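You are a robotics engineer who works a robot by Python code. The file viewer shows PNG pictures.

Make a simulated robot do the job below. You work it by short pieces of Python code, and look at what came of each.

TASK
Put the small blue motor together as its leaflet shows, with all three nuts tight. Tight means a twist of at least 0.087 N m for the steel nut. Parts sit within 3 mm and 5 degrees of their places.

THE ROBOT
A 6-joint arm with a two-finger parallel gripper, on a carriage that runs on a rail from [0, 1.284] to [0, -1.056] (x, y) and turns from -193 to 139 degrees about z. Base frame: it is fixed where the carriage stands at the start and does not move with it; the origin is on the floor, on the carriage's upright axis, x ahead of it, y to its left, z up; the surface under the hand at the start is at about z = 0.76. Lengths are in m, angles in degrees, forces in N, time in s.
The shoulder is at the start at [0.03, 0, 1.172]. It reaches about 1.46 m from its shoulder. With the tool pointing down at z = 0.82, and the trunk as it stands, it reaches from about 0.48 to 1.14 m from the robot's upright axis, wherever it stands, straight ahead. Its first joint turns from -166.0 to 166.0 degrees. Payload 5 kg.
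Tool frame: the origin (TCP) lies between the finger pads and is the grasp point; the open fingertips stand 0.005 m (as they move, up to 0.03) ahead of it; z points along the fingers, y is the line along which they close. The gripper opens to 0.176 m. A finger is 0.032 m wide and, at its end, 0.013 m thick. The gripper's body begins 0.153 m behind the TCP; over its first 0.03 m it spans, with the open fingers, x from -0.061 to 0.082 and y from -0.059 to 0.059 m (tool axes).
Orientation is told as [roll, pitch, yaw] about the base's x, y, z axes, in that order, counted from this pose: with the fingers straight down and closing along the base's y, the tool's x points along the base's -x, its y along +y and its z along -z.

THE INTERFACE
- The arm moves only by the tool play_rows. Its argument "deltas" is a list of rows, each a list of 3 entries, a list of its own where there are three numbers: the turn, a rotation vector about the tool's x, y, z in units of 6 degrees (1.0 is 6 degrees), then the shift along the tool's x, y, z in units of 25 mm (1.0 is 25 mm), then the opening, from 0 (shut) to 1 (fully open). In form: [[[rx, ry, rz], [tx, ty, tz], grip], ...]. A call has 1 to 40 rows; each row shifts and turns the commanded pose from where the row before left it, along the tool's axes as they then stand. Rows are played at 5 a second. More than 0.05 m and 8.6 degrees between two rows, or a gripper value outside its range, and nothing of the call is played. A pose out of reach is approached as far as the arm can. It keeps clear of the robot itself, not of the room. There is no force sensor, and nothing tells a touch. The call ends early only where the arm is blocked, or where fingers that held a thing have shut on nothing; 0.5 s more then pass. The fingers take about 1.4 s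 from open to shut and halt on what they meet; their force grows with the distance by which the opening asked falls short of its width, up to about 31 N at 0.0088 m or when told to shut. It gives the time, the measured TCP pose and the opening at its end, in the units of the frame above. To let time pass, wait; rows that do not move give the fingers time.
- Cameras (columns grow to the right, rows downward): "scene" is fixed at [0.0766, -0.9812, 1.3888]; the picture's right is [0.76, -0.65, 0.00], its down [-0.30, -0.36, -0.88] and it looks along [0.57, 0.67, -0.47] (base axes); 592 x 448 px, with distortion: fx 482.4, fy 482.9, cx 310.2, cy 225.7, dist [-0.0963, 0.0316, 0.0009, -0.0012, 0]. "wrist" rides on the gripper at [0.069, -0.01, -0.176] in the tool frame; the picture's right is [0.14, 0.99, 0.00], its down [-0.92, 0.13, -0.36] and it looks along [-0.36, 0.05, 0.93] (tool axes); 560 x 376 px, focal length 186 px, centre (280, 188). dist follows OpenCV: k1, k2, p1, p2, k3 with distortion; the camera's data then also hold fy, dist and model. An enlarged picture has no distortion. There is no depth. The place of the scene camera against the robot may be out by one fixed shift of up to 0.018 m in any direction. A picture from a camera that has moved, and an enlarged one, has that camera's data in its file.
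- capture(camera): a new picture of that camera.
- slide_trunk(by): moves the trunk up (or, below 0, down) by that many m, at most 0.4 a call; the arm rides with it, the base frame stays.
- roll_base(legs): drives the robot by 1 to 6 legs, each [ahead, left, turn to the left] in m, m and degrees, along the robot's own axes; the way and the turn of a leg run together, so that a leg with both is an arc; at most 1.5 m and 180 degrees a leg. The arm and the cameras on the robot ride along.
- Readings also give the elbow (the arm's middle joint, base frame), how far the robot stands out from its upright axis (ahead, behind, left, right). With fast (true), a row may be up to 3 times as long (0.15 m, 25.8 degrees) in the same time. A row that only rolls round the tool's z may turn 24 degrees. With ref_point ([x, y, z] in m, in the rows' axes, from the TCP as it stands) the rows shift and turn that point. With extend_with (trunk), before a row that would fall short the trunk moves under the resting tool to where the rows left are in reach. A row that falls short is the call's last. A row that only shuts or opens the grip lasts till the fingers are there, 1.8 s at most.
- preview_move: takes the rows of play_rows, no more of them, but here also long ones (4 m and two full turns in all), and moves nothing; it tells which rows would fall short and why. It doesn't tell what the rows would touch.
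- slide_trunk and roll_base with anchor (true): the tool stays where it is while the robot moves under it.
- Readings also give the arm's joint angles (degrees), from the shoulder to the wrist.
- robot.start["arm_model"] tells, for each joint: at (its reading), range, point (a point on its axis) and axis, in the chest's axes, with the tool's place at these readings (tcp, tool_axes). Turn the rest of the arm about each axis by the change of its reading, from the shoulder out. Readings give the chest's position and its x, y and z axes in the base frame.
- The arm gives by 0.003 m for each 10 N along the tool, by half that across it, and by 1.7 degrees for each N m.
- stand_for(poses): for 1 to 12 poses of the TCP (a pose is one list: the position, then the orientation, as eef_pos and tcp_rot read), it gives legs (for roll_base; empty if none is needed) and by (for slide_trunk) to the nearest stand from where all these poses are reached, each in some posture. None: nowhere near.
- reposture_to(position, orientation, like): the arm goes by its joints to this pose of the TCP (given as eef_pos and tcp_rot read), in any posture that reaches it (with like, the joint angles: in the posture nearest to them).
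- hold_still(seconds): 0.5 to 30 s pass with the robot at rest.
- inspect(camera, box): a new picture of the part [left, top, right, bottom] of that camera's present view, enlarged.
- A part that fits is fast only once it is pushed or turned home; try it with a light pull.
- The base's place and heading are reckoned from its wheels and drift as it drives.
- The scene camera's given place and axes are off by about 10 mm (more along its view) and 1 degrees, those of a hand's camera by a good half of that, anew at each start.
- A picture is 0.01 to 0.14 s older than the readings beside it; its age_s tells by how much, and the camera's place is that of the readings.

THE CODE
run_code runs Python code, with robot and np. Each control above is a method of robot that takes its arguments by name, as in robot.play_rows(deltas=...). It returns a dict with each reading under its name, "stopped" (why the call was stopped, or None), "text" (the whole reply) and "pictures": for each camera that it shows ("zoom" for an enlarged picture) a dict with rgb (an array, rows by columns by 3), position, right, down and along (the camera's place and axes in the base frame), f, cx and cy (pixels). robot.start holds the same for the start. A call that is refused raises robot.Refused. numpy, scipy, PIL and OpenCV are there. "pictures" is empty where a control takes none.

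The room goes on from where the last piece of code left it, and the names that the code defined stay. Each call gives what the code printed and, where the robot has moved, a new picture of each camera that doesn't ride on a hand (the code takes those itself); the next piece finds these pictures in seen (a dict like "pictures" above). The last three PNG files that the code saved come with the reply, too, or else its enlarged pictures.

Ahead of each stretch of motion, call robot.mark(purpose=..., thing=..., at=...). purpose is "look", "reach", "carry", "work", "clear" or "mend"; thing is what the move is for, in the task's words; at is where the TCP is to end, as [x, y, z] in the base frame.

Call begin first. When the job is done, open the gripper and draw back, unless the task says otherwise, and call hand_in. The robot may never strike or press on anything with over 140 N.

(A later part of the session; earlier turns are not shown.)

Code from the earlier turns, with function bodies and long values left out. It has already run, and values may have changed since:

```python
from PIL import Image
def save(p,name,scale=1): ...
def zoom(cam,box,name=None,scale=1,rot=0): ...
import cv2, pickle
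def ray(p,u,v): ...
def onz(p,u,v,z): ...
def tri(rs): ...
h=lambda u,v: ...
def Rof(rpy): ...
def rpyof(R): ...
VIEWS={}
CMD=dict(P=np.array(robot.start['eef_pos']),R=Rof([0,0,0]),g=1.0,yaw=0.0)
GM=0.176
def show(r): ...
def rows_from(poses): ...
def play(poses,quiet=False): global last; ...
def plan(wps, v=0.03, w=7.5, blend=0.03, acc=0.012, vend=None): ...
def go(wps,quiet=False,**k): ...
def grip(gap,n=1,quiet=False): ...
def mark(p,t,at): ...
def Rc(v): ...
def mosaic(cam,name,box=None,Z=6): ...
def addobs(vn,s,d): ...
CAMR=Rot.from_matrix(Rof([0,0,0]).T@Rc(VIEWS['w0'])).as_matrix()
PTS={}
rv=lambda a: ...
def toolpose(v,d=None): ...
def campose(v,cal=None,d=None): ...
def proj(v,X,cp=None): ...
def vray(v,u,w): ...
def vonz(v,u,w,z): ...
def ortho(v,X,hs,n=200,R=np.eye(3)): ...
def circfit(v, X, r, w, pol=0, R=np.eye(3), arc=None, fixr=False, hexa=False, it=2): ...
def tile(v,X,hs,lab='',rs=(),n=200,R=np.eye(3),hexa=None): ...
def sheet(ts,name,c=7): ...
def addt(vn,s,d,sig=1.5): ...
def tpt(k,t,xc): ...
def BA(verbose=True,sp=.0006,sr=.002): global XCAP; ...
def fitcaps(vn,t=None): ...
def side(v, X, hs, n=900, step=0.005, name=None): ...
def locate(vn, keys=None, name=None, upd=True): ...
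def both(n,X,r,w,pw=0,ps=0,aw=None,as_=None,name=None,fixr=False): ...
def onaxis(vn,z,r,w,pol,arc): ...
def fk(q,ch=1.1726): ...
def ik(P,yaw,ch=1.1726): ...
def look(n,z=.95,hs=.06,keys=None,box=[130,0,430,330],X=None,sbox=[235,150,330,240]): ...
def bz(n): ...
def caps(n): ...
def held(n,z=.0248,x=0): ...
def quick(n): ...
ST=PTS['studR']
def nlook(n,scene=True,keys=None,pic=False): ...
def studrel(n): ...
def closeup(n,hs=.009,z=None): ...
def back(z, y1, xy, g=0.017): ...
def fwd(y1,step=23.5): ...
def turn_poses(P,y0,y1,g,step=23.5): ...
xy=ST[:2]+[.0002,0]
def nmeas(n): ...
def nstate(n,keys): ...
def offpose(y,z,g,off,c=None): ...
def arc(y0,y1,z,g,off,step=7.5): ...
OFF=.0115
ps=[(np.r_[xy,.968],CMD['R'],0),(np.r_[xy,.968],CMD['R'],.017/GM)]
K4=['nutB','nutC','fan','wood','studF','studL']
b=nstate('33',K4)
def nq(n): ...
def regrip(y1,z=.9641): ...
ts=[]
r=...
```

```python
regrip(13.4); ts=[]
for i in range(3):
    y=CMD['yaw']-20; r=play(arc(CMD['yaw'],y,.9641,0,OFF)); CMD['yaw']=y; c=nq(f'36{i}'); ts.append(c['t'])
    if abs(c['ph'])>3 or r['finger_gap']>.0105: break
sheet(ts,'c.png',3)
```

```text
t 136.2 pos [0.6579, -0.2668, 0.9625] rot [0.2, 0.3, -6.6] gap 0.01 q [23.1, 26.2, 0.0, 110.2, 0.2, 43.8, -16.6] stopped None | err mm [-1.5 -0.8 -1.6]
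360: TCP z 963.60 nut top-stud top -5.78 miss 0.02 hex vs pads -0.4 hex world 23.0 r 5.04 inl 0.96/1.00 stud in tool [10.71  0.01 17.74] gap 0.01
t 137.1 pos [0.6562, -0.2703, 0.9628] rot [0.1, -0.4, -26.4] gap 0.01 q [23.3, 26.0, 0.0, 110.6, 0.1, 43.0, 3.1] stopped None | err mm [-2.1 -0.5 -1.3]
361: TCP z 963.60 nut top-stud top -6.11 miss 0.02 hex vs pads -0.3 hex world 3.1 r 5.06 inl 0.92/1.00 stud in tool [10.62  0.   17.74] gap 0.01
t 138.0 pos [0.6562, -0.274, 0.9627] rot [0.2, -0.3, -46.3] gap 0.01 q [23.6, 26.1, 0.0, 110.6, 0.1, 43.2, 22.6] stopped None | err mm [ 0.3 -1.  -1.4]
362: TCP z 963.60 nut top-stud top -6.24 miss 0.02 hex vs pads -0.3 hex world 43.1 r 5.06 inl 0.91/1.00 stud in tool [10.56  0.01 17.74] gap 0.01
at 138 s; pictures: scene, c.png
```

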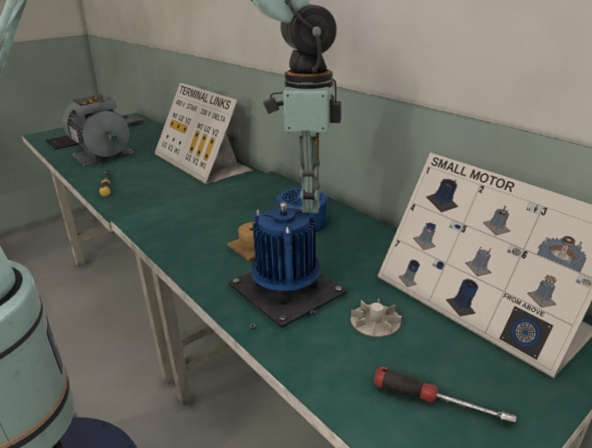

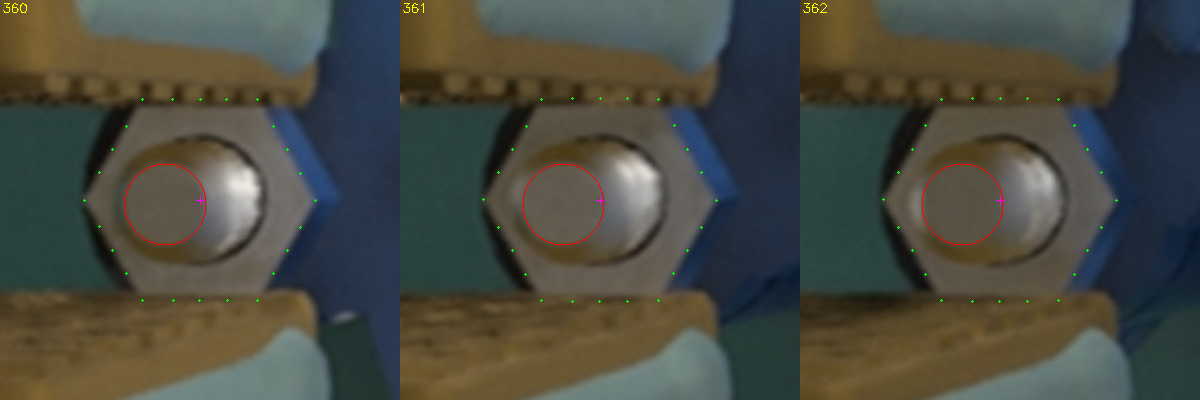

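```python
y0=CMD['yaw']; z=.9641
r=play([offpose(y0,z+.0006,.017,OFF)]+arc(y0,13.4,z+.0008,.017,OFF,8.4)); CMD['yaw']=13.4
b=nstate('37',K4)
s=mosaic('scene','s37',[260,160,350,230]); sheet([side(s,ST-[0,0,.007],.015,700,.001),side(VIEWS['s21'],ST-[0,0,.007],.015,700,.001)],'b.png',2)
```

```text
t 140.5 pos [0.6592, -0.2611, 0.9618] rot [0.1, 0.1, 13.8] gap 0.017 q [22.5, 26.1, 0.0, 110.4, 0.0, 43.6, -36.4] stopped None | err mm [ 0.   0.9 -3.1]
w37 d [-0.34  1.52 -0.5   1.41  0.58  9.51] {'nutB': 0.2, 'nutC': 0.1, 'fan': 0.0, 'wood': 0.3, 'studF': 0.1, 'studL': 0.2}
37: TCP z 964.40 nut top-stud top -6.23 miss 0.01 hex vs pads -0.1 hex world 43.9 r 5.03 inl 1.00/1.00 stud in tool [11.69 -1.4  18.55] gap 0.017
at 140 s; pictures: scene, b.png
```

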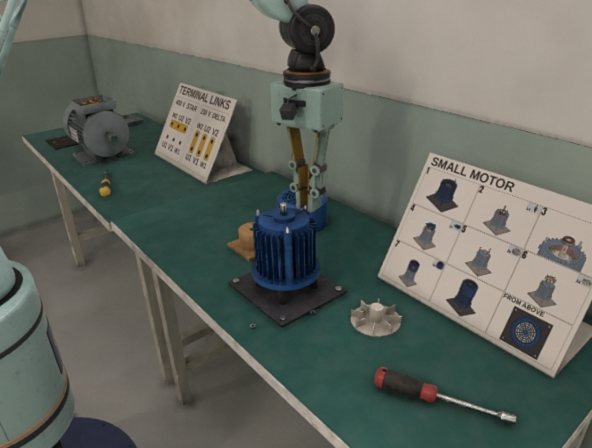

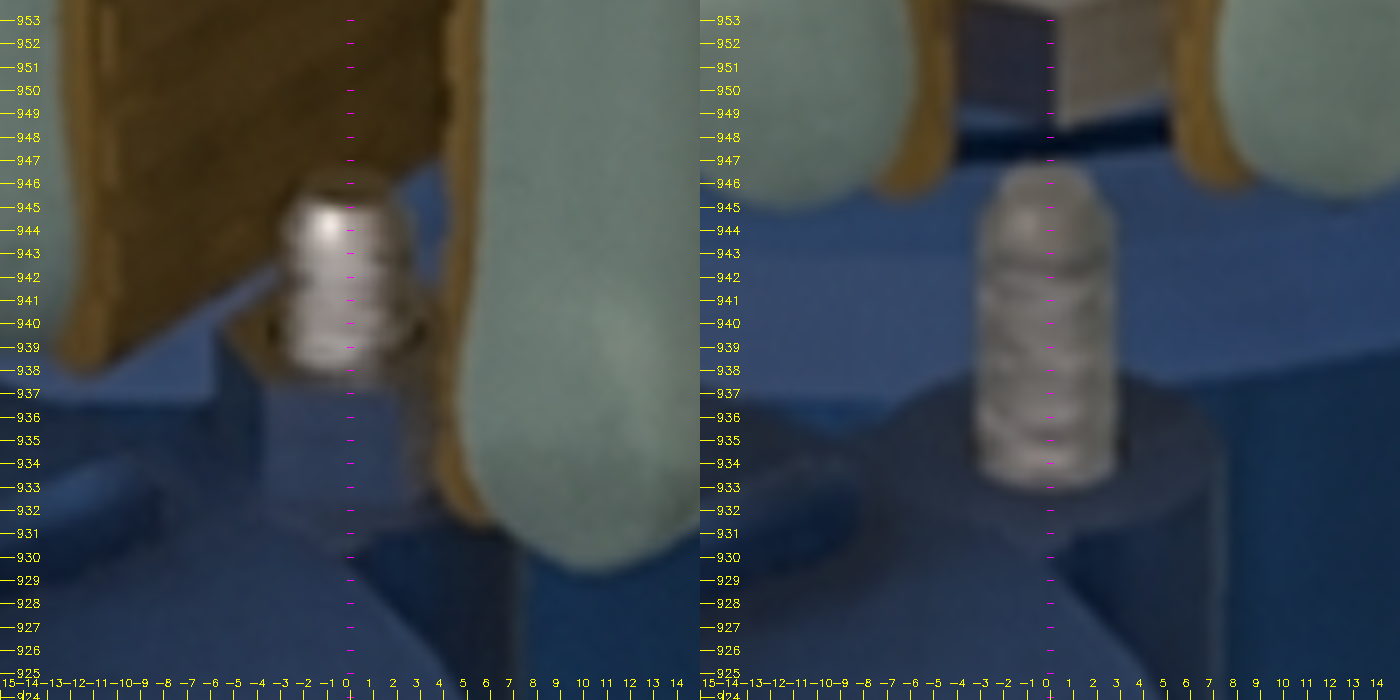

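```python
r=play([offpose(13.4,.9641,0,OFF)]); ts=[]
for i in range(3):
    y=CMD['yaw']-20; r=play(arc(CMD['yaw'],y,.9641,0,OFF)); CMD['yaw']=y; c=nq(f'38{i}'); ts.append(c['t'])
    if abs(c['ph'])>3 or r['finger_gap']>.0105: break
sheet(ts,'c.png',3)
```

```text
t 141.4 pos [0.6597, -0.263, 0.9623] rot [0.0, 0.0, 13.3] gap 0.0099 q [22.6, 26.1, 0.0, 110.5, -0.1, 43.3, -35.8] stopped None | err mm [ 0.5 -1.  -1.8]
t 142.4 pos [0.6595, -0.2667, 0.9622] rot [-0.2, -0.2, -6.2] gap 0.0099 q [22.8, 26.2, 0.0, 110.4, -0.5, 43.3, -16.2] stopped None | err mm [ 0.1 -0.7 -1.9]
380: TCP z 963.60 nut top-stud top -6.31 miss 0.01 hex vs pads -0.0 hex world 23.4 r 5.07 inl 0.96/1.00 stud in tool [11.44 -0.04 17.74] gap 0.0099
t 143.3 pos [0.6591, -0.2703, 0.9621] rot [-0.2, -0.2, -25.9] gap 0.0099 q [23.2, 26.2, 0.0, 110.4, -0.3, 43.1, 3.1] stopped None | err mm [ 0.8 -0.5 -2. ]
381: TCP z 963.60 nut top-stud top -6.44 miss 0.0 hex vs pads 1.9 hex world 5.3 r 5.06 inl 0.91/1.00 stud in tool [11.33 -0.01 17.74] gap 0.0099
t 144.2 pos [0.6562, -0.2733, 0.9619] rot [-0.3, -0.2, -46.2] gap 0.011 q [23.4, 26.2, 0.0, 110.4, -0.6, 43.3, 23.2] stopped None | err mm [ 0.3 -0.3 -2.2]
382: TCP z 963.60 nut top-stud top -6.22 miss 0.01 hex vs pads 11.0 hex world 54.4 r 5.06 inl 0.87/1.00 stud in tool [10.84 -0.01 17.74] gap 0.011
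at 144 s; pictures: scene, c.png
```

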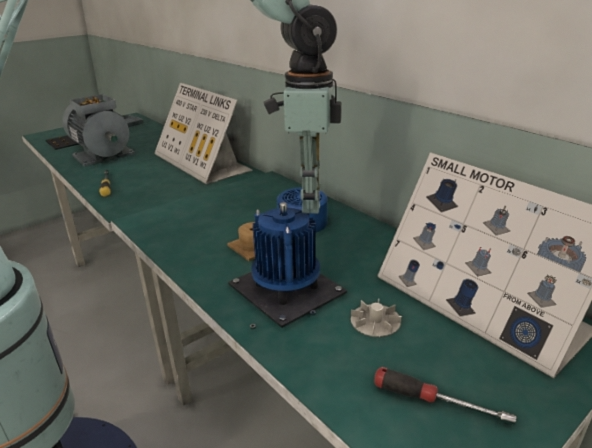

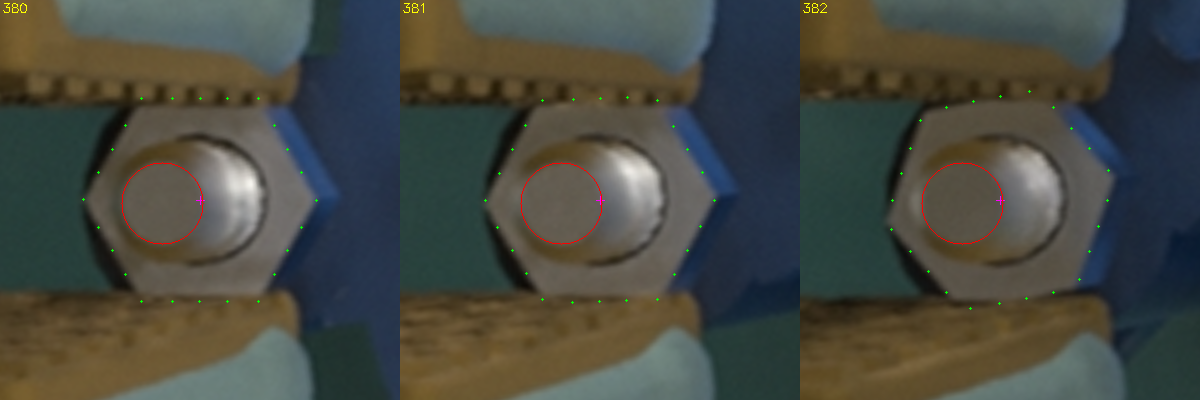

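```python
p=CMD['P'].copy(); mark('clear','first nut',p+[0,0,.05])
r=play([(p+[0,0,.0007],CMD['R'],.018/GM)],True); c=nq('39')
N=PTS['nutB']; yn=68.
mark('reach','second nut',np.r_[N[:2],.79])
r=go([(np.r_[p[:2],.985],-46.6,.018),(np.r_[p[0]-.01,p[1]-.01,1.025],-36,.02),([.49,-.33,1.015],25,.02),(np.r_[N[:2],.92],60,.02),(np.r_[N[:2],.86],yn,.02),(np.r_[N[:2],.803],yn,.02)],v=.035,w=8.3,blend=.035)
v=mosaic('wrist','w40',[60,60,460,340]); locate('w40',['nutB','nutC','fan','wood'],upd=False); save(v,'a.png',.5)
s=mosaic('scene','s40',[210,255,310,340]); side(s,np.r_[N[:2],.775],.03,700,.005,'b.png')
P,R=toolpose(v); print(R.T@(N-P)); print(caps('40'))
```

```text
39: TCP z 964.30 nut top-stud top -6.00 miss 0.03 hex vs pads 11.1 hex world 54.5 r 5.00 inl 0.95/1.00 stud in tool [10.15 -1.54 18.44] gap 0.0174
t 149.3 pos [0.4586, -0.3243, 0.8013] rot [-0.1, 0.0, 68.0] gap 0.0209 q [37.1, 30.8, 0.0, 134.1, 0.1, 14.9, -105.2] stopped None | err mm [ 0.6  1.  -1.7]
w40 d [ 0.14  1.36 -0.23  0.35 -0.13  1.64] {'nutB': 0.0, 'nutC': 0.1}
[ 0.0013 -0.0004  0.0375]
(0.0209, [[16.86, 28.58, -16.57], [16.86, -28.32, -16.36]])
at 149 s; pictures: scene, a.png, b.png
```

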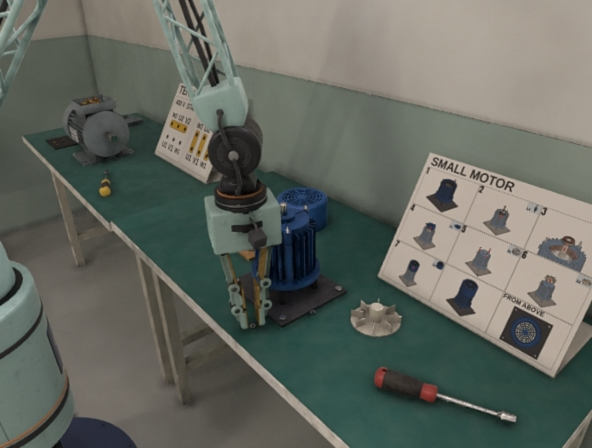

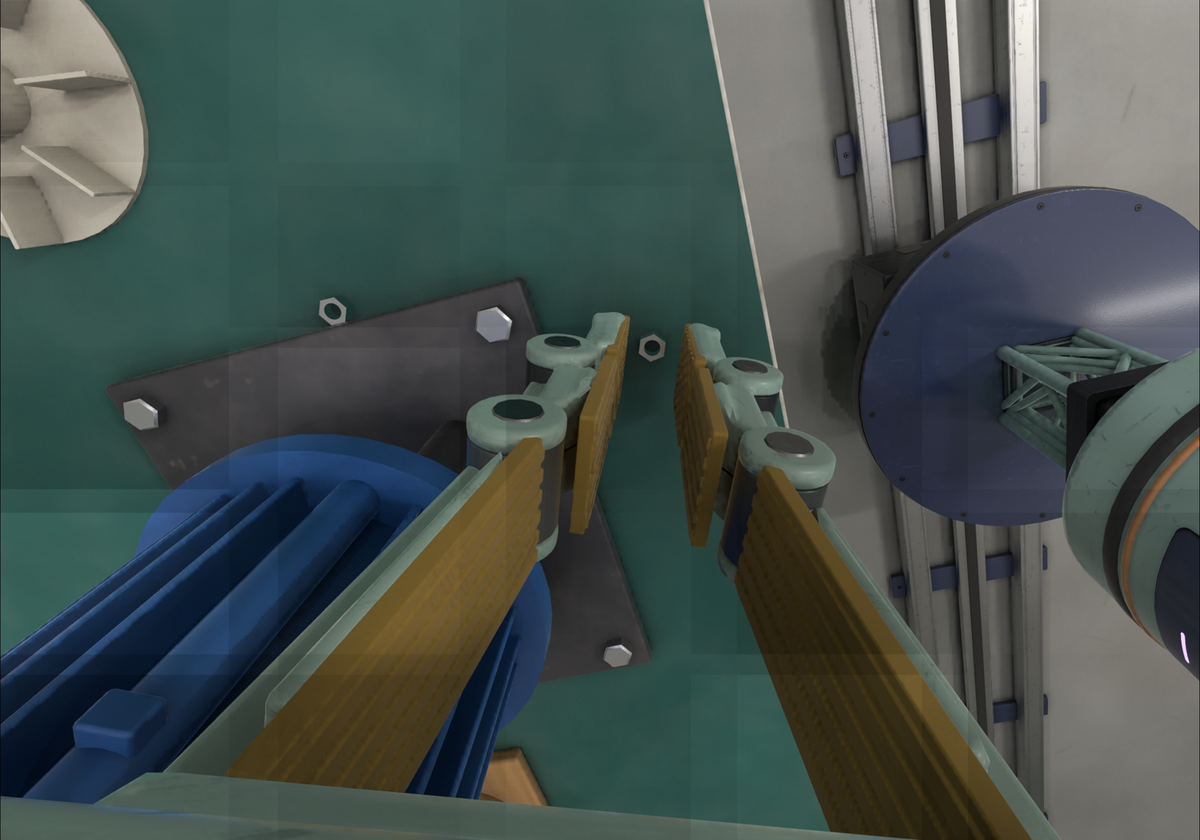

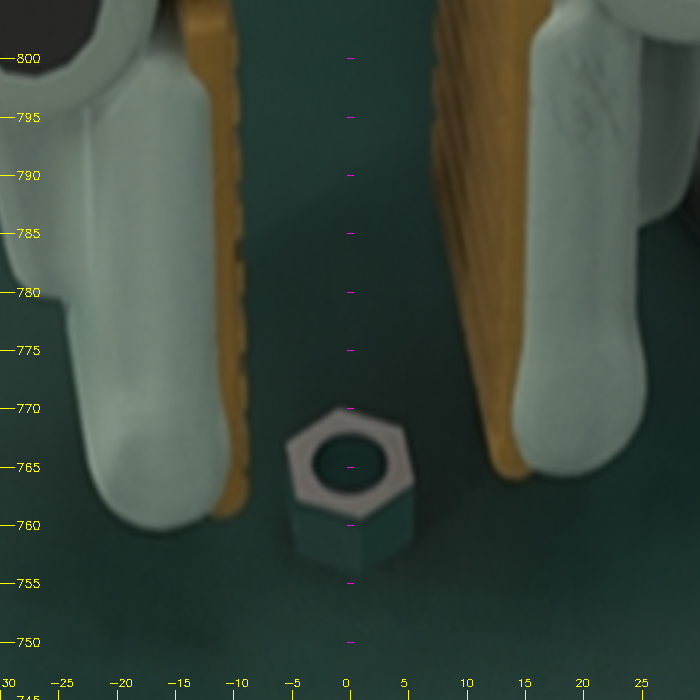

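```python
t=CMD['P']+np.array([-.0001,-.0008,-.0128])
r=go([(t,yn,.017)],v=.005,acc=.003)
r=grip(0)
quick('41'); t0=held('41',.0245)
if .009<r['finger_gap']<.0112:
    ST=PTS['studL']; mark('carry','second nut',np.r_[ST[:2],.968])
    r=go([(np.r_[t[:2],.83],yn,0),(np.r_[t[:2]+[.005,.02],1.01],108,0),(np.r_[ST[:2],1.01],142,0),(np.r_[ST[:2],.9805],145,0)],blend=.035,w=8.3,vend=.002)
    KL=['nutC','fan','cowl','wood','studF','studR']
    v=mosaic('wrist','w42',[60,0,500,340]); locate('w42',KL,'c.png',upd=False); save(v,'a.png',.5)
    t1=held('42',.0245); s=mosaic('scene','s42',[215,170,305,240]); sheet([t1,side(s,ST,.025,500,.002)],'b.png',2)
    P,R=toolpose(v); print('axis-stud',(P+R@[0,0,.0245]-ST)*1e3)
```

```text
t 150.4 pos [0.4577, -0.324, 0.7887] rot [-0.1, 0.0, 68.0] gap 0.0175 q [37.2, 32.2, 0.0, 134.3, 0.1, 13.5, -105.3] stopped None | err mm [-0.2  2.1 -1.5]
t 151.2 pos [0.4578, -0.3241, 0.7885] rot [-0.1, 0.0, 68.0] gap 0.0103 q [37.2, 32.2, 0.0, 134.3, 0.2, 13.4, -105.4] stopped None | err mm [-0.1  2.  -1.7]
nut in tool [-0.25  0.02 24.5 ] [-0.25 -0.08 24.5 ] r 3.28 5.09 ph 29.4
t 154.7 pos [0.5593, -0.2124, 0.9787] rot [-0.1, 0.2, 144.8] gap 0.0103 q [22.0, 17.5, 0.0, 123.3, 0.2, 39.0, -167.0] stopped None | err mm [-1.3  2.1 -1.8]
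w42 d [-1.06  1.95 -0.02  1.91 -1.08 -1.67] {'fan': 0.0, 'cowl': 0.1, 'wood': 0.2, 'studF': 0.2, 'studR': 0.1}
nut in tool [-0.28  0.01 24.5 ] [-0.26  0.04 24.5 ] r 3.3 5.07 ph 30.4
axis-stud [-1.0288  1.9965 10.1788]
at 155 s; pictures: scene, c.png, a.png, b.png
```

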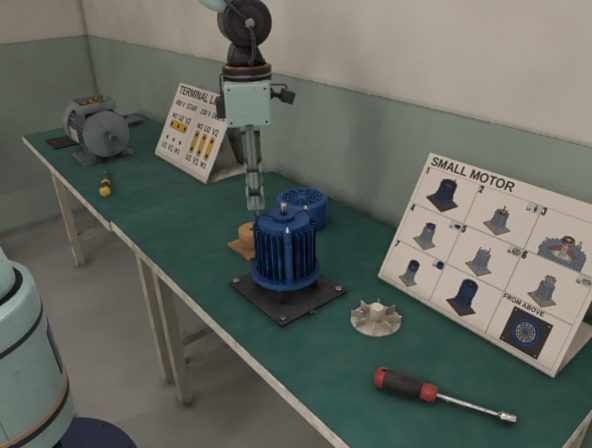

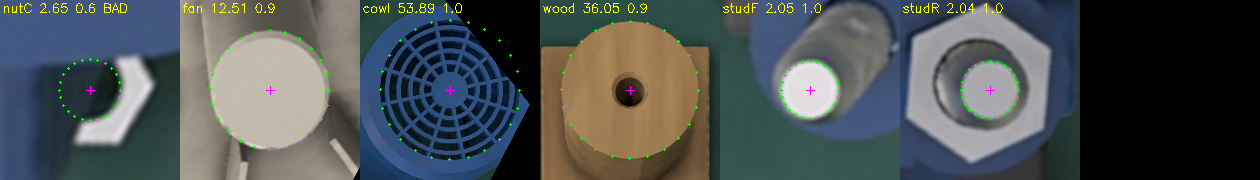

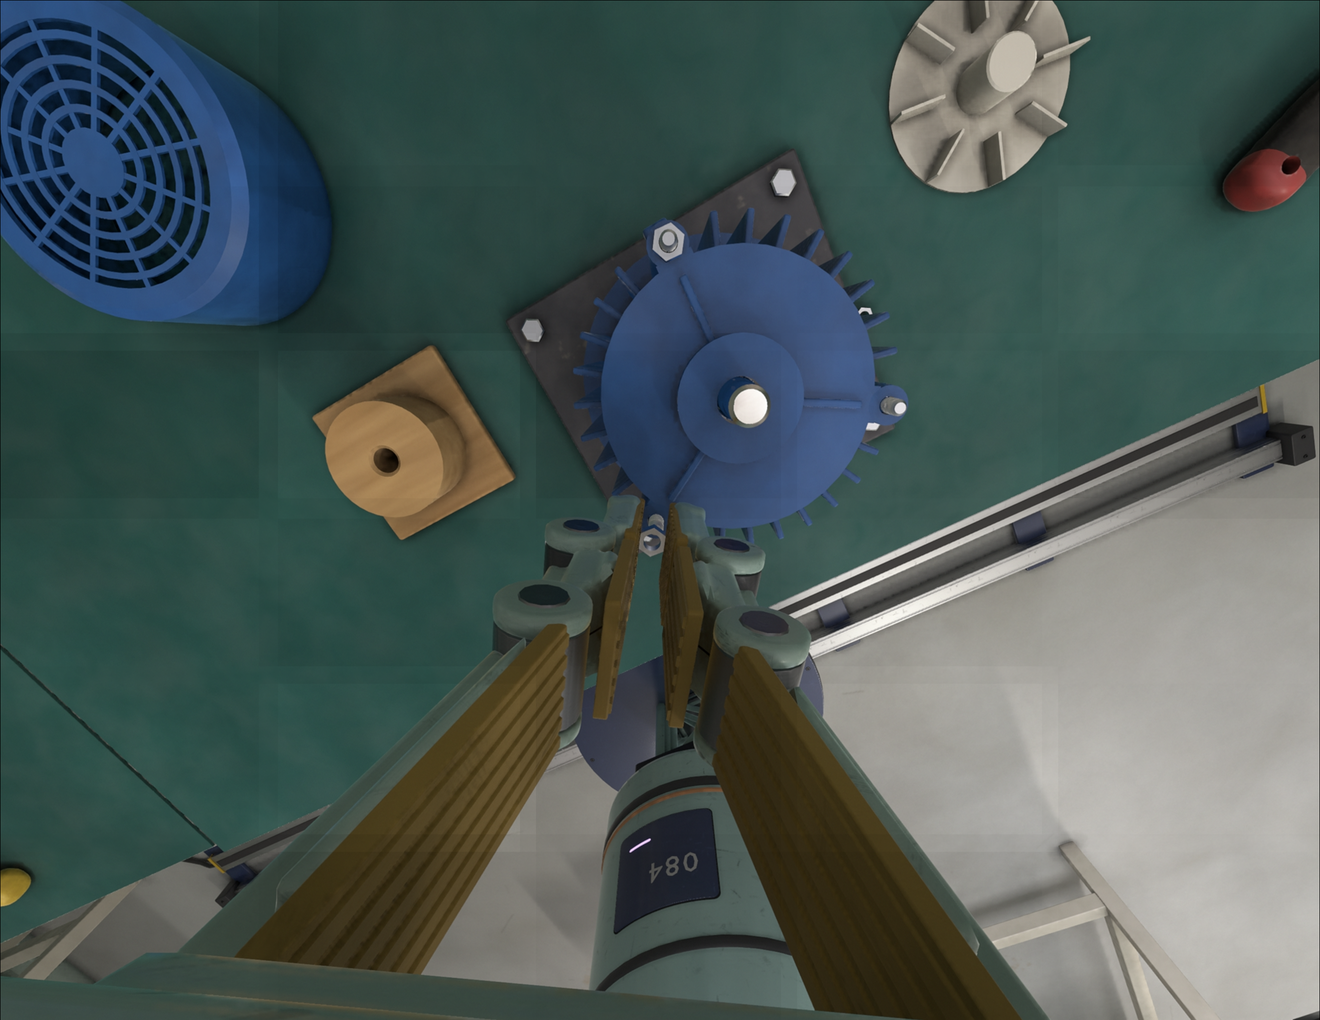

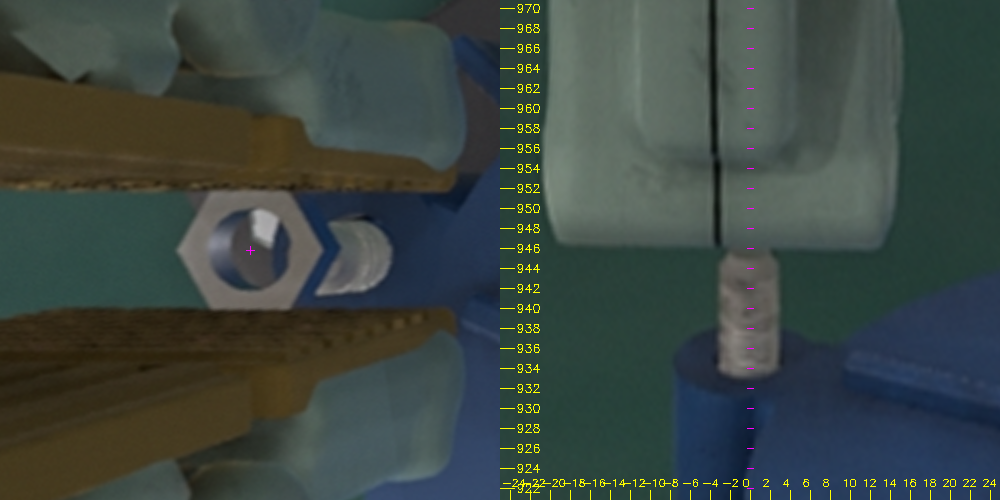

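```python
NT=np.array([-.00027,0,.0245])
def npos(n,keys):
    v=mosaic('wrist','w'+n,[60,0,500,340]); locate('w'+n,keys,upd=False); P,R=toolpose(v); t=held(n,NT[2],NT[0]); e=P+R@NT-ST
    print('nut top - stud top',np.round(e*1e3,2)); sheet([t],'b.png',1); return e
xy=CMD['P'][:2]+[.0008,-.0015]
r=go([(np.r_[xy,.978],145,0),(np.r_[xy,.9756],145,0)],v=.002,acc=.001)
e=npos('43',KL[1:])
```

```text
t 155.8 pos [0.5619, -0.2145, 0.9748] rot [-0.1, 0.1, 144.8] gap 0.0103 q [22.1, 18.1, 0.0, 123.3, 0.2, 38.7, -167.0] stopped None | err mm [ 0.5  1.5 -0.8]
w43 d [-0.01  1.78 -0.13  2.28  0.32 -1.73] {'fan': 0.0, 'cowl': 0.1, 'wood': 0.3, 'studF': 0.1, 'studR': 0.1}
nut in tool [-0.31  0.01 24.5 ] [-0.26  0.05 24.5 ] r 3.3 5.07 ph 30.5
nut top - stud top [0.56 0.49 5.17]
at 156 s; pictures: scene, b.png
```

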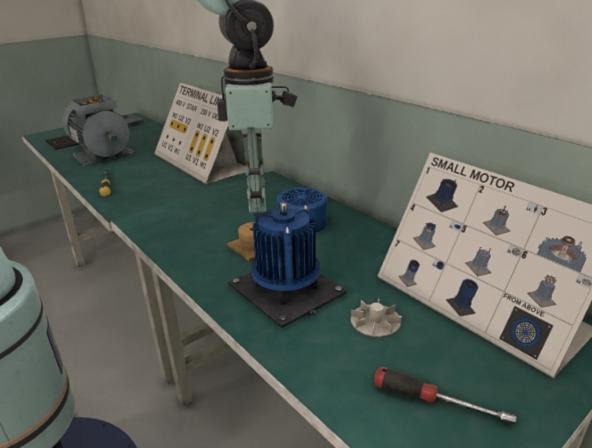

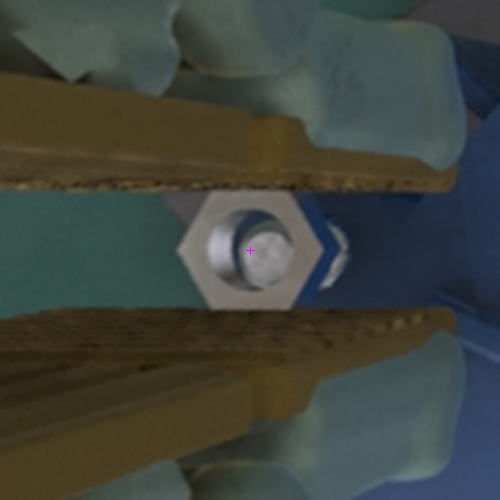

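```python
xy=xy+[-.00045,-.0003]
r=go([(np.r_[xy,.9748],145,0),(np.r_[xy,.9674],145,0)],v=.0015,acc=.0008)
e=npos('44',KL[1:]); c=nmeas('44'); sheet([c['t']],'c.png',1)
```

```text
t 157.4 pos [0.5616, -0.2149, 0.9652] rot [-0.1, -0.2, 144.8] gap 0.0103 q [22.1, 18.7, 0.0, 123.6, 0.2, 37.8, -167.1] stopped None | err mm [ 0.6  1.4 -2.2]
w44 d [-0.12  1.6   0.27  2.9   1.68 -1.62] {'fan': 0.1, 'cowl': 0.1, 'wood': 0.3, 'studF': 0.2, 'studR': 0.1}
nut in tool [-0.41  0.   24.5 ] [-0.43  0.02 24.5 ] r 3.32 5.06 ph 30.3
nut top - stud top [-0.04  0.02 -2.63]
44: TCP z 967.67 nut top-stud top -2.19 miss 0.01 hex vs pads 0.2 hex world 55.1 r 5.05 inl 0.99/1.00 stud in tool [-0.29 -0.   21.87] gap 0.0103
at 157 s; pictures: scene, b.png, c.png
```

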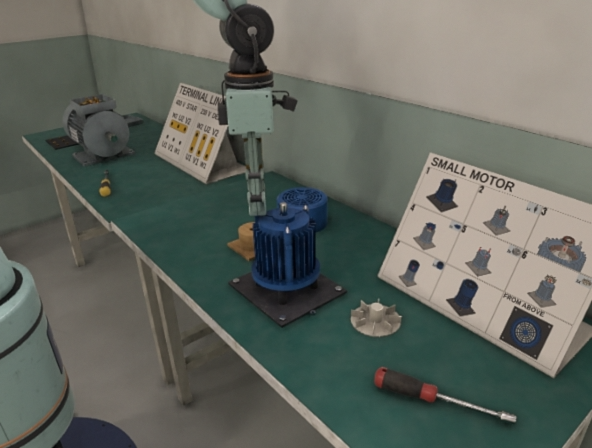

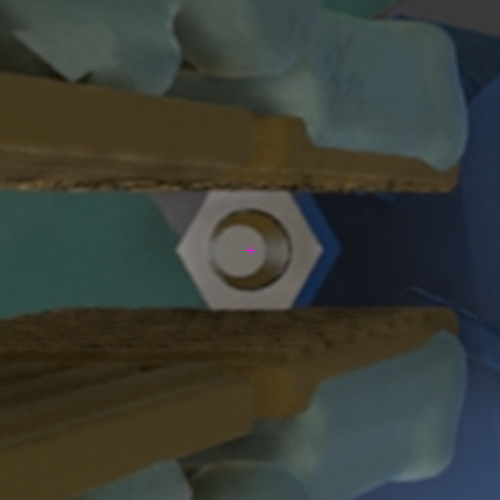

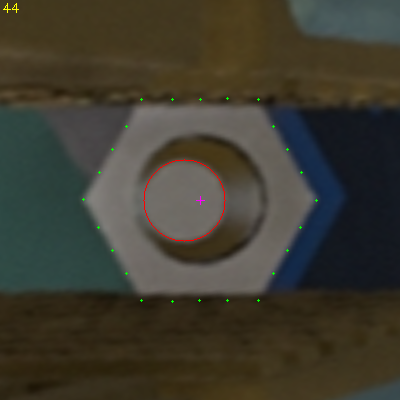

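```python
def back(zr,y1,xy,g=.017):
    P0=CMD['P']; P=np.r_[xy,zr]; y0=CMD['yaw']
    ps=[(P,CMD['R'],g/GM)]+turn_poses(P,y0,y1,g)
    r=play(ps,True); CMD['yaw']=y1; return r
def nq(n,zs=(-.0058,)):
    v=mosaic('wrist','w'+n,[232,148,325,210]); v['d']=np.array([0,0,-.0003,0,0,0]); P,R=toolpose(v); Rr=R@np.diag([1,-1,-1.]); best=None
    for dx in(-.0012,0,.0012):
        for dy in(-.0012,0,.0012):
            g=circfit(v,np.r_[xy,ST[2]]+[dx,dy,zs[0]],.0054,.0009,0,Rr,hexa=True,arc=[(-56,56),(124,236)]); g['sc']=g['inl']-abs(g['r']-.00505)*2e3
            if best is None or g['sc']>best['sc']: best=g
    v['d'][:2]=-(best['X']-ST)[:2]; c=nmeas(n); c['d']=v['d'][:2]; return c
mark('work','second nut',np.r_[ST[:2],.965])
fwd(-180); a=nq('45',(-.0031,))
back(.967,120,xy); b=nstate('46',KL[1:]); sheet([a['t'],b['t']],'c.png',2)
```

```text
t 161.6 pos [0.561, -0.215, 0.9646] rot [-0.2, -0.3, -179.6] gap 0.0103 q [22.1, 18.8, 0.0, 123.6, 0.0, 38.0, 157.5] stopped None | err mm [ 0.   1.3 -2.8]
45: TCP z 967.10 nut top-stud top -3.19 miss 0.02 hex vs pads -0.2 hex world 29.8 r 5.04 inl 1.00/1.00 stud in tool [-0.46 -0.   21.3 ] gap 0.0103
w46 d [-0.07  0.65 -0.79  0.82  1.54  1.9 ] {'wood': 0.1, 'studF': 0.0, 'studR': 0.1}
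46: TCP z 966.21 nut top-stud top -3.12 miss 0.01 hex vs pads 0.4 hex world 30.5 r 5.07 inl 1.00/1.00 stud in tool [-1.21 -0.37 20.42] gap 0.0173
at 166 s; pictures: scene, c.png
```

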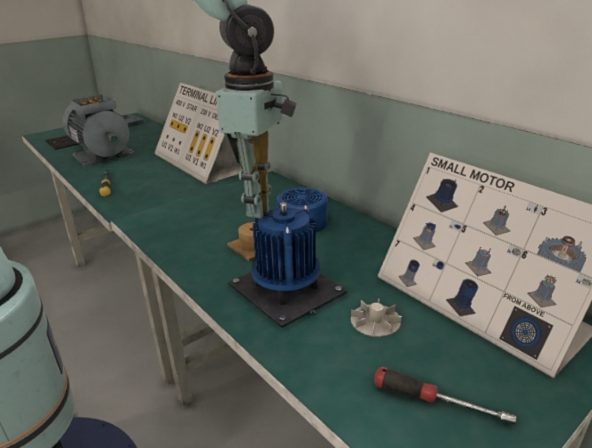

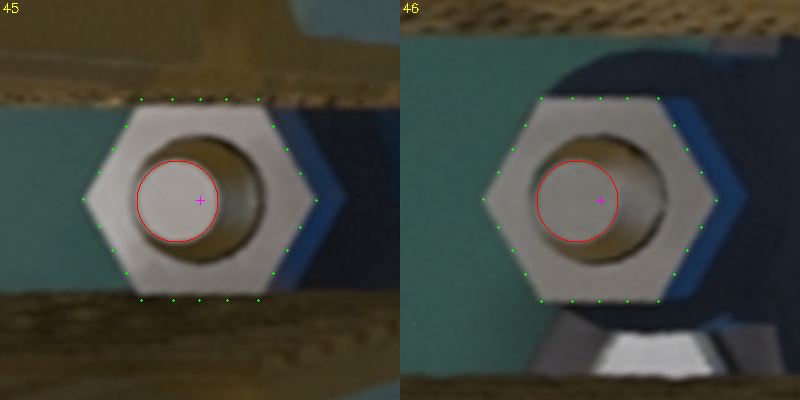

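```python
xy=xy+[-.0002,.0009]; ts=[]; h0=-.00312
for i,z in enumerate((.967,.9665,.9661)):
    if i: back(.9673,120,xy)
    r=play([(np.r_[xy,z],CMD['R'],0)])
    if r['finger_gap']<.009: break
    r=fwd(-180); c=nq(f'47{i}',(h0-.00083,)); ts.append(c['t'])
    if r['stopped'] or abs(c['h']-h0+.00083)>.0004 or abs(c['ph'])>4: break
    h0-=.00083
sheet(ts,'c.png',3)
```

```text
t 166.4 pos [0.5629, -0.2172, 0.9652] rot [0.1, 0.1, 120.2] gap 0.0098 q [22.0, 18.7, 0.0, 123.8, -0.2, 37.4, -142.0] stopped None | err mm [ 2.1 -1.8 -1.8]
t 170.4 pos [0.5621, -0.2158, 0.964] rot [0.0, 0.2, 179.8] gap 0.0098 q [22.1, 18.7, 0.0, 123.9, 0.2, 37.3, 157.9] stopped None | err mm [ 1.3 -0.4 -3. ]
470: TCP z 966.70 nut top-stud top -3.83 miss 0.01 hex vs pads 0.4 hex world 30.4 r 5.04 inl 1.00/1.00 stud in tool [-1.41  0.06 20.9 ] gap 0.0098
t 175.4 pos [0.5612, -0.2155, 0.9656] rot [0.1, 0.0, 120.0] gap 0.0099 q [22.1, 18.7, 0.0, 123.8, 0.0, 37.6, -142.1] stopped None | err mm [ 0.4 -0.1 -0.9]
t 179.3 pos [0.5607, -0.2155, 0.9643] rot [0.0, -0.3, 179.7] gap 0.0099 q [21.9, 18.8, 0.0, 123.6, -0.3, 37.8, 158.6] stopped None | err mm [-0.1 -0.1 -2.2]
471: TCP z 966.20 nut top-stud top -4.89 miss 0.0 hex vs pads 0.2 hex world 30.2 r 5.04 inl 1.00/1.00 stud in tool [-0.55  0.04 20.4 ] gap 0.0099
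t 184.4 pos [0.5619, -0.2137, 0.964] rot [0.3, 0.0, 120.2] gap 0.0102 q [21.9, 18.8, 0.0, 123.7, -0.3, 37.7, -141.8] stopped None | err mm [ 1.1  1.7 -2.1]
t 188.2 pos [0.5606, -0.2153, 0.9666] rot [0.1, 0.2, 179.8] gap 0.0058 q [22.0, 18.5, 0.0, 123.9, -0.2, 37.3, 158.3] stopped None | err mm [-0.2  0.1  0.5]
472: TCP z 965.80 nut top-stud top -5.57 miss 0.03 hex vs pads 0.2 hex world 30.2 r 5.05 inl 0.78/1.00 stud in tool [ 0.4  -0.01 20.  ] gap 0.0058
at 188 s; pictures: scene, c.png
```

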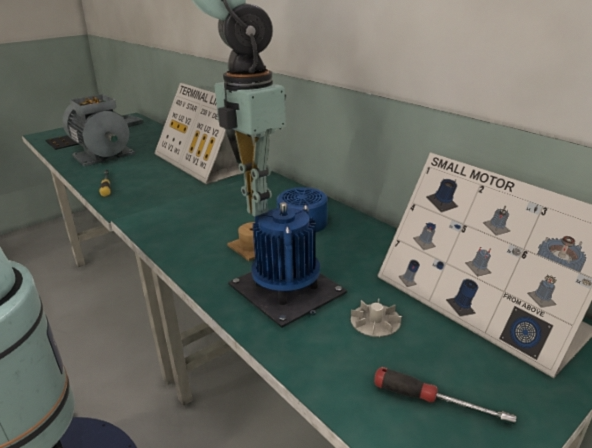

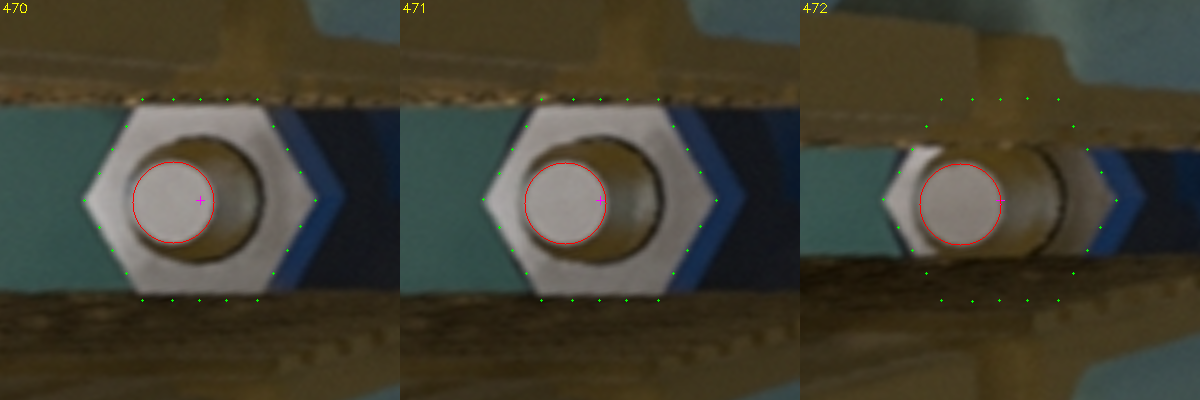

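```python
OFF=-.0122; xy=ST[:2]+[.0001,-.0005]
def to_edge(y1):
    y0=CMD['yaw']; p=np.r_[xy,.968]
    ps=[(p,CMD['R'],.017/GM)]+(turn_poses(p,y0,y1-32,.017) if y1-32-y0>1 else [])
    for s,z in zip((.3,.65,.9,1),(.968,.968,.968,.967)): ps.append(offpose(y1-32+8*((.3,.65,.9,1).index(s)+1),z,.017,OFF*s))
    ps.append(offpose(y1,.965,.017,OFF))
    r=play(ps); CMD['yaw']=y1
mark('work','second nut',offpose(-75,.964,0,OFF)[0])
to_edge(0)
b=nstate('48',['nutC','fan','cowl','wood','studF','studR']); save(VIEWS['w48'],'a.png',.5); sheet([b['t'],closeup('48',.025)],'c.png',2)
```

```text
t 191.4 pos [0.5471, -0.2144, 0.9624] rot [0.0, -0.3, 0.1] gap 0.0168 q [22.6, 17.9, 0.0, 125.5, 0.3, 36.3, -23.0] stopped None | err mm [-1.4  0.6 -2.6]
w48 d [0.57 1.13 0.34 3.71 5.35 4.7 ] {'nutC': 1.6, 'fan': 0.2, 'wood': 0.8, 'studR': 0.5}
48: TCP z 965.34 nut top-stud top -1.31 miss 0.15 hex vs pads 0.1 hex world 30.4 r 5.01 inl 1.00/1.00 stud in tool [-12.21  -1.01  19.47] gap 0.0168
at 191 s; pictures: scene, a.png, c.png
```

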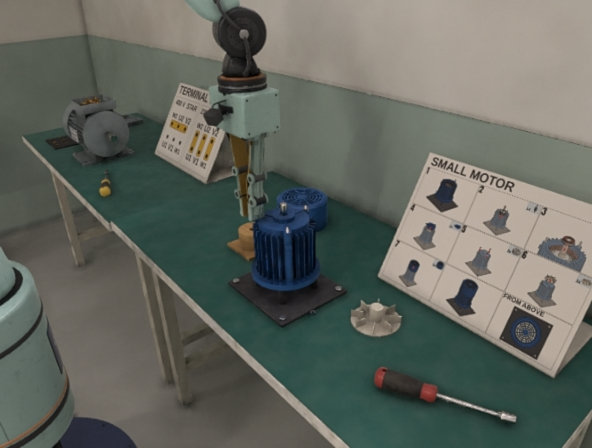

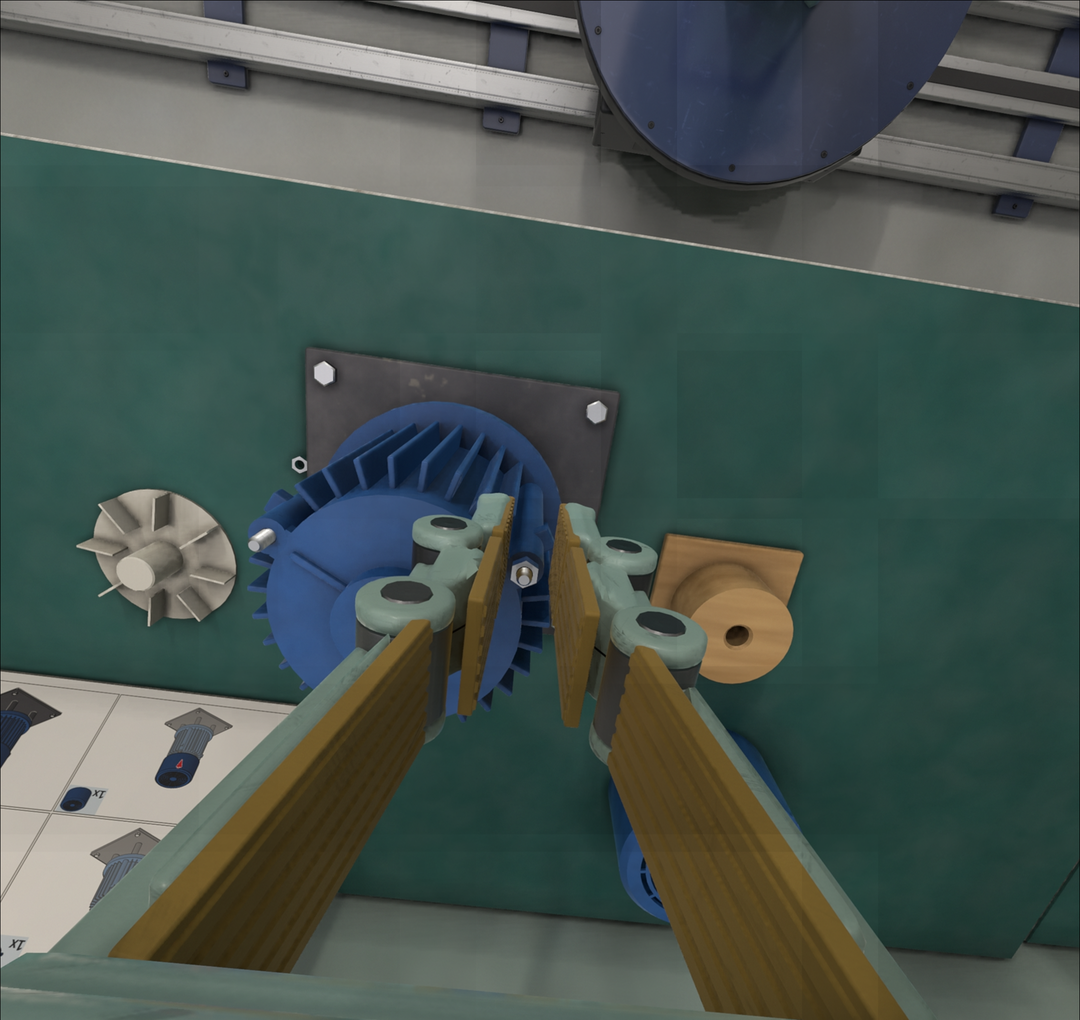

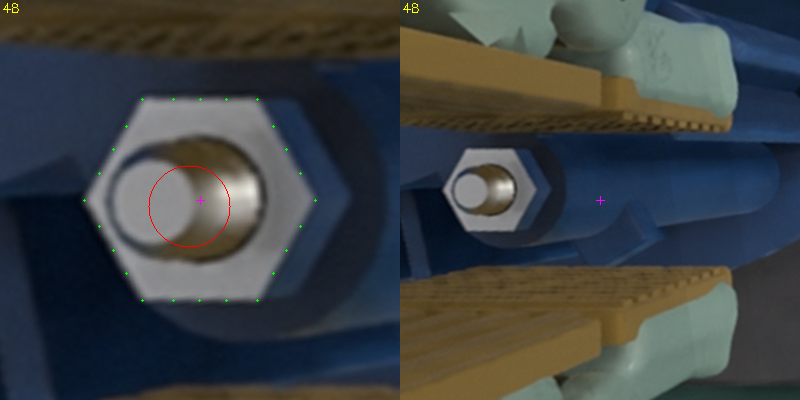

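```python
VIEWS['w48']['d']=np.array([-.0012,.001,-.0005,0,0,.003]); locate('w48',['nutC','fan','wood','studF','studL'],'a.png',upd=False); b=nmeas('48')
```

```text
w48 d [-1.49  1.68 -1.08  2.02 -6.52  3.78] {'nutC': 0.1, 'fan': 0.2, 'wood': 0.1, 'studF': 0.2, 'studL': 0.1}
48: TCP z 963.92 nut top-stud top -5.49 miss 0.01 hex vs pads 0.0 hex world 30.2 r 5.03 inl 1.00/1.00 stud in tool [-13.47  -1.26  18.21] gap 0.0168
at 191 s; pictures: a.png
```

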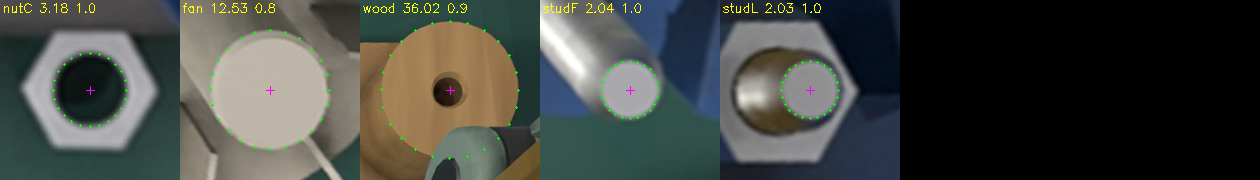

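```python
OFF=-.0117; ZD=.9647; ts=[]
r=play([offpose(0,ZD,0,OFF)])
if r['finger_gap']>.009:
    r=play(arc(0,-119,ZD,0,OFF,8.4)); CMD['yaw']=-119; c=nq('490'); ts.append(c['t'])
    if abs(c['ph'])<3 and .009<r['finger_gap']<.0105:
        r=regrip(0,ZD); show(r); c=nq('491'); ts.append(c['t'])
        if .009<r['finger_gap']<.0106:
            r=play(arc(0,-119,ZD,0,OFF,8.4)); CMD['yaw']=-119; c=nq('492'); ts.append(c['t'])
sheet(ts,'c.png',3)
```

```text
t 192.2 pos [0.5471, -0.2147, 0.9627] rot [-0.3, 0.2, 0.0] gap 0.0099 q [22.3, 18.1, 0.0, 125.3, -0.7, 36.6, -21.7] stopped None | err mm [-1.9  0.3 -2. ]
t 195.6 pos [0.5681, -0.204, 0.9617] rot [0.1, 0.0, -119.2] gap 0.0099 q [20.8, 19.0, 0.0, 123.8, 0.1, 37.2, 98.3] stopped None | err mm [ 1.7  0.7 -3. ]
490: TCP z 964.40 nut top-stud top -5.82 miss 0.01 hex vs pads -0.0 hex world 31.0 r 5.06 inl 0.98/1.00 stud in tool [-14.04   0.05  18.6 ] gap 0.0099
t 200.1 pos [0.5493, -0.2158, 0.9628] rot [-0.1, 0.1, 0.2] gap 0.0102 q [22.4, 18.1, 0.0, 125.1, -0.1, 36.8, -22.4] stopped None | err mm [ 0.3 -0.8 -1.9]
491: TCP z 964.40 nut top-stud top -5.86 miss 0.01 hex vs pads 0.4 hex world 30.4 r 5.03 inl 1.00/1.00 stud in tool [-12.22  -0.03  18.6 ] gap 0.0102
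t 203.5 pos [0.5663, -0.2056, 0.9625] rot [0.0, -0.1, -118.7] gap 0.0105 q [20.8, 18.9, 0.0, 123.7, -0.1, 37.3, 98.0] stopped None | err mm [-0.1 -0.9 -2.2]
492: TCP z 964.40 nut top-stud top -6.21 miss 0.01 hex vs pads 4.1 hex world 35.1 r 5.04 inl 0.99/1.00 stud in tool [-12.62   0.04  18.6 ] gap 0.0105
at 203 s; pictures: scene, c.png
```

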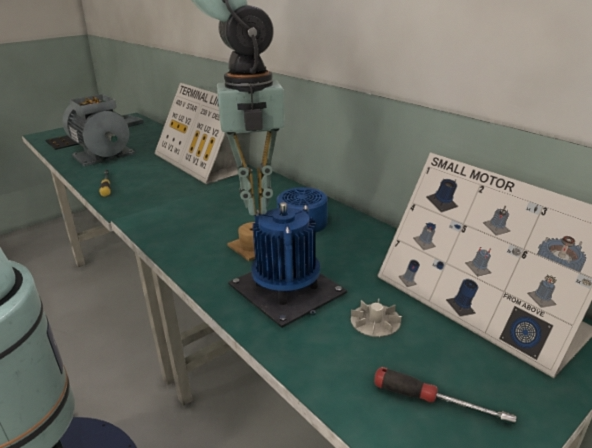

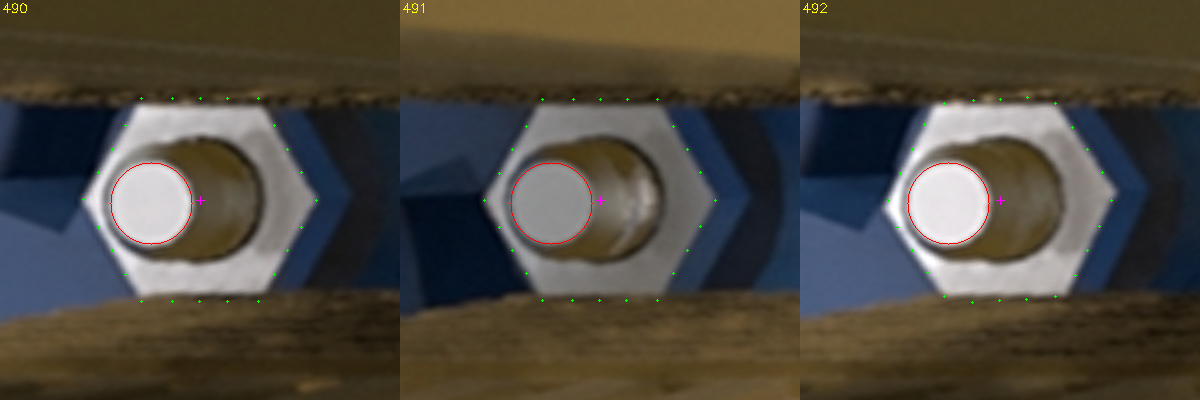

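```python
OFF=-.0105; ts=[]
r=regrip(-55,ZD); show(r); c=nq('500'); ts.append(c['t'])
if .009<r['finger_gap']<.0106:
    r=play(arc(-55,-77,ZD,0,OFF,6)); CMD['yaw']=-77; c=nq('501'); ts.append(c['t'])
sheet(ts,'c.png',2)
```

```text
t 206.4 pos [0.5544, -0.2067, 0.9631] rot [0.2, 0.0, -54.6] gap 0.01 q [21.5, 18.1, 0.0, 125.1, 0.2, 36.7, 32.9] stopped None | err mm [-0.3 -0.3 -1.6]
500: TCP z 964.40 nut top-stud top -6.15 miss 0.0 hex vs pads 0.3 hex world 35.3 r 5.06 inl 0.94/1.00 stud in tool [-11.79   0.    18.6 ] gap 0.01
t 207.6 pos [0.5594, -0.2034, 0.966] rot [0.1, -0.3, -77.0] gap 0.0052 q [21.0, 18.2, 0.0, 124.6, -0.2, 37.1, 56.1] stopped None | err mm [1.  1.3 1.3]
501: TCP z 964.40 nut top-stud top -7.66 miss 0.05 hex vs pads 19.1 hex world 32.1 r 4.99 inl 0.69/1.00 stud in tool [-11.46  -1.41  18.6 ] gap 0.0052
at 208 s; pictures: scene, c.png
```

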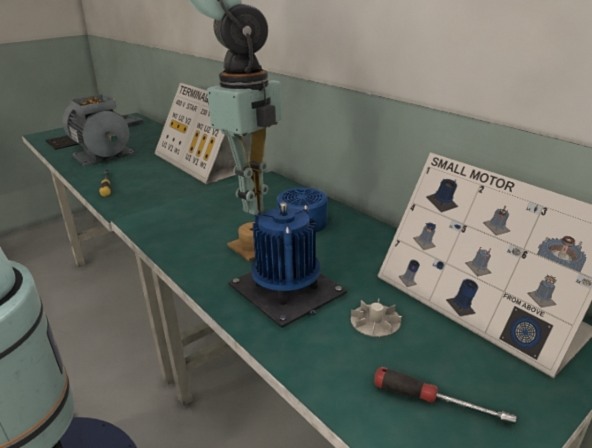

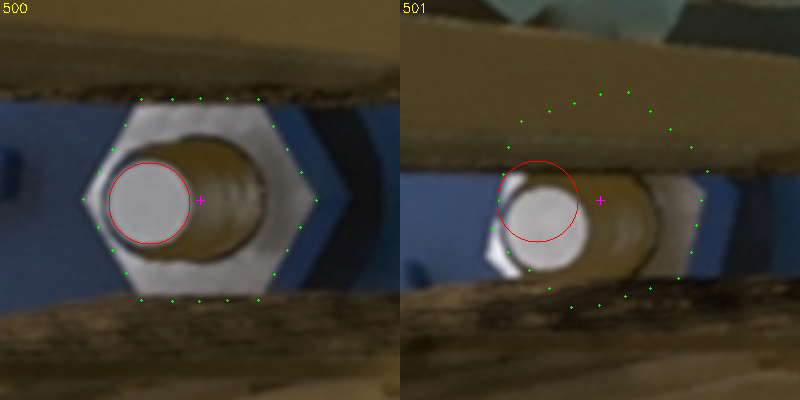

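```python
mark('clear','second nut',offpose(-77,1.02,0,OFF)[0])
r=play([offpose(-77,.968,.018,OFF)]); c=nq('502'); sheet([c['t']],'c.png',1)
# yaw give of the arm, from the table seen in the close views at the same commanded pose (free / loaded)
a,b=[cv2.cvtColor(VIEWS[n]['rgb'],cv2.COLOR_RGB2GRAY) for n in('w490','w492')]
Image.fromarray(np.hstack([VIEWS['w490']['rgb'],VIEWS['w492']['rgb']])).save('a.png')
for n in('w351','w362','w382','w361','w381','w490','w492'):
    R=Rc(VIEWS[n])@CAMR.T; print(n,np.round(rpyof(R)[2]-rpyof(VIEWS[n]['cR'])[2],2),VIEWS[n]['rpy'],VIEWS[n]['q'])
s=mosaic('scene','s502',[205,70,305,150]); save(s,'b.png',1.5)
```

```text
t 208.3 pos [0.5573, -0.2034, 0.9667] rot [0.2, -0.2, -77.0] gap 0.0181 q [21.1, 18.0, 0.0, 124.7, 0.0, 37.2, 55.9] stopped None | err mm [-1.1  1.3 -1.3]
502: TCP z 967.70 nut top-stud top -6.26 miss 0.01 hex vs pads 15.8 hex world 28.8 r 5.06 inl 0.83/1.00 stud in tool [-12.82   0.59  21.9 ] gap 0.0181
w351 -0.14 [  0.    0.  -46.7] [23.6, 26.2, 0.0, 110.3, -0.2, 43.5, 23.3]
w362 0.28 [  0.2  -0.3 -46.3] [23.6, 26.1, 0.0, 110.6, 0.1, 43.2, 22.6]
w382 0.33 [ -0.3  -0.2 -46.2] [23.4, 26.2, 0.0, 110.4, -0.6, 43.3, 23.2]
w361 0.11 [  0.1  -0.4 -26.4] [23.3, 26.0, 0.0, 110.6, 0.1, 43.0, 3.1]
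w381 0.65 [ -0.2  -0.2 -25.9] [23.2, 26.2, 0.0, 110.4, -0.3, 43.1, 3.1]
w490 -0.16 [   0.1    0.  -119.2] [20.8, 19.0, 0.0, 123.8, 0.1, 37.2, 98.3]
w492 0.23 [   0.    -0.1 -118.7] [20.8, 18.9, 0.0, 123.7, -0.1, 37.3, 98.0]
at 208 s; pictures: scene, c.png, a.png, b.png
```

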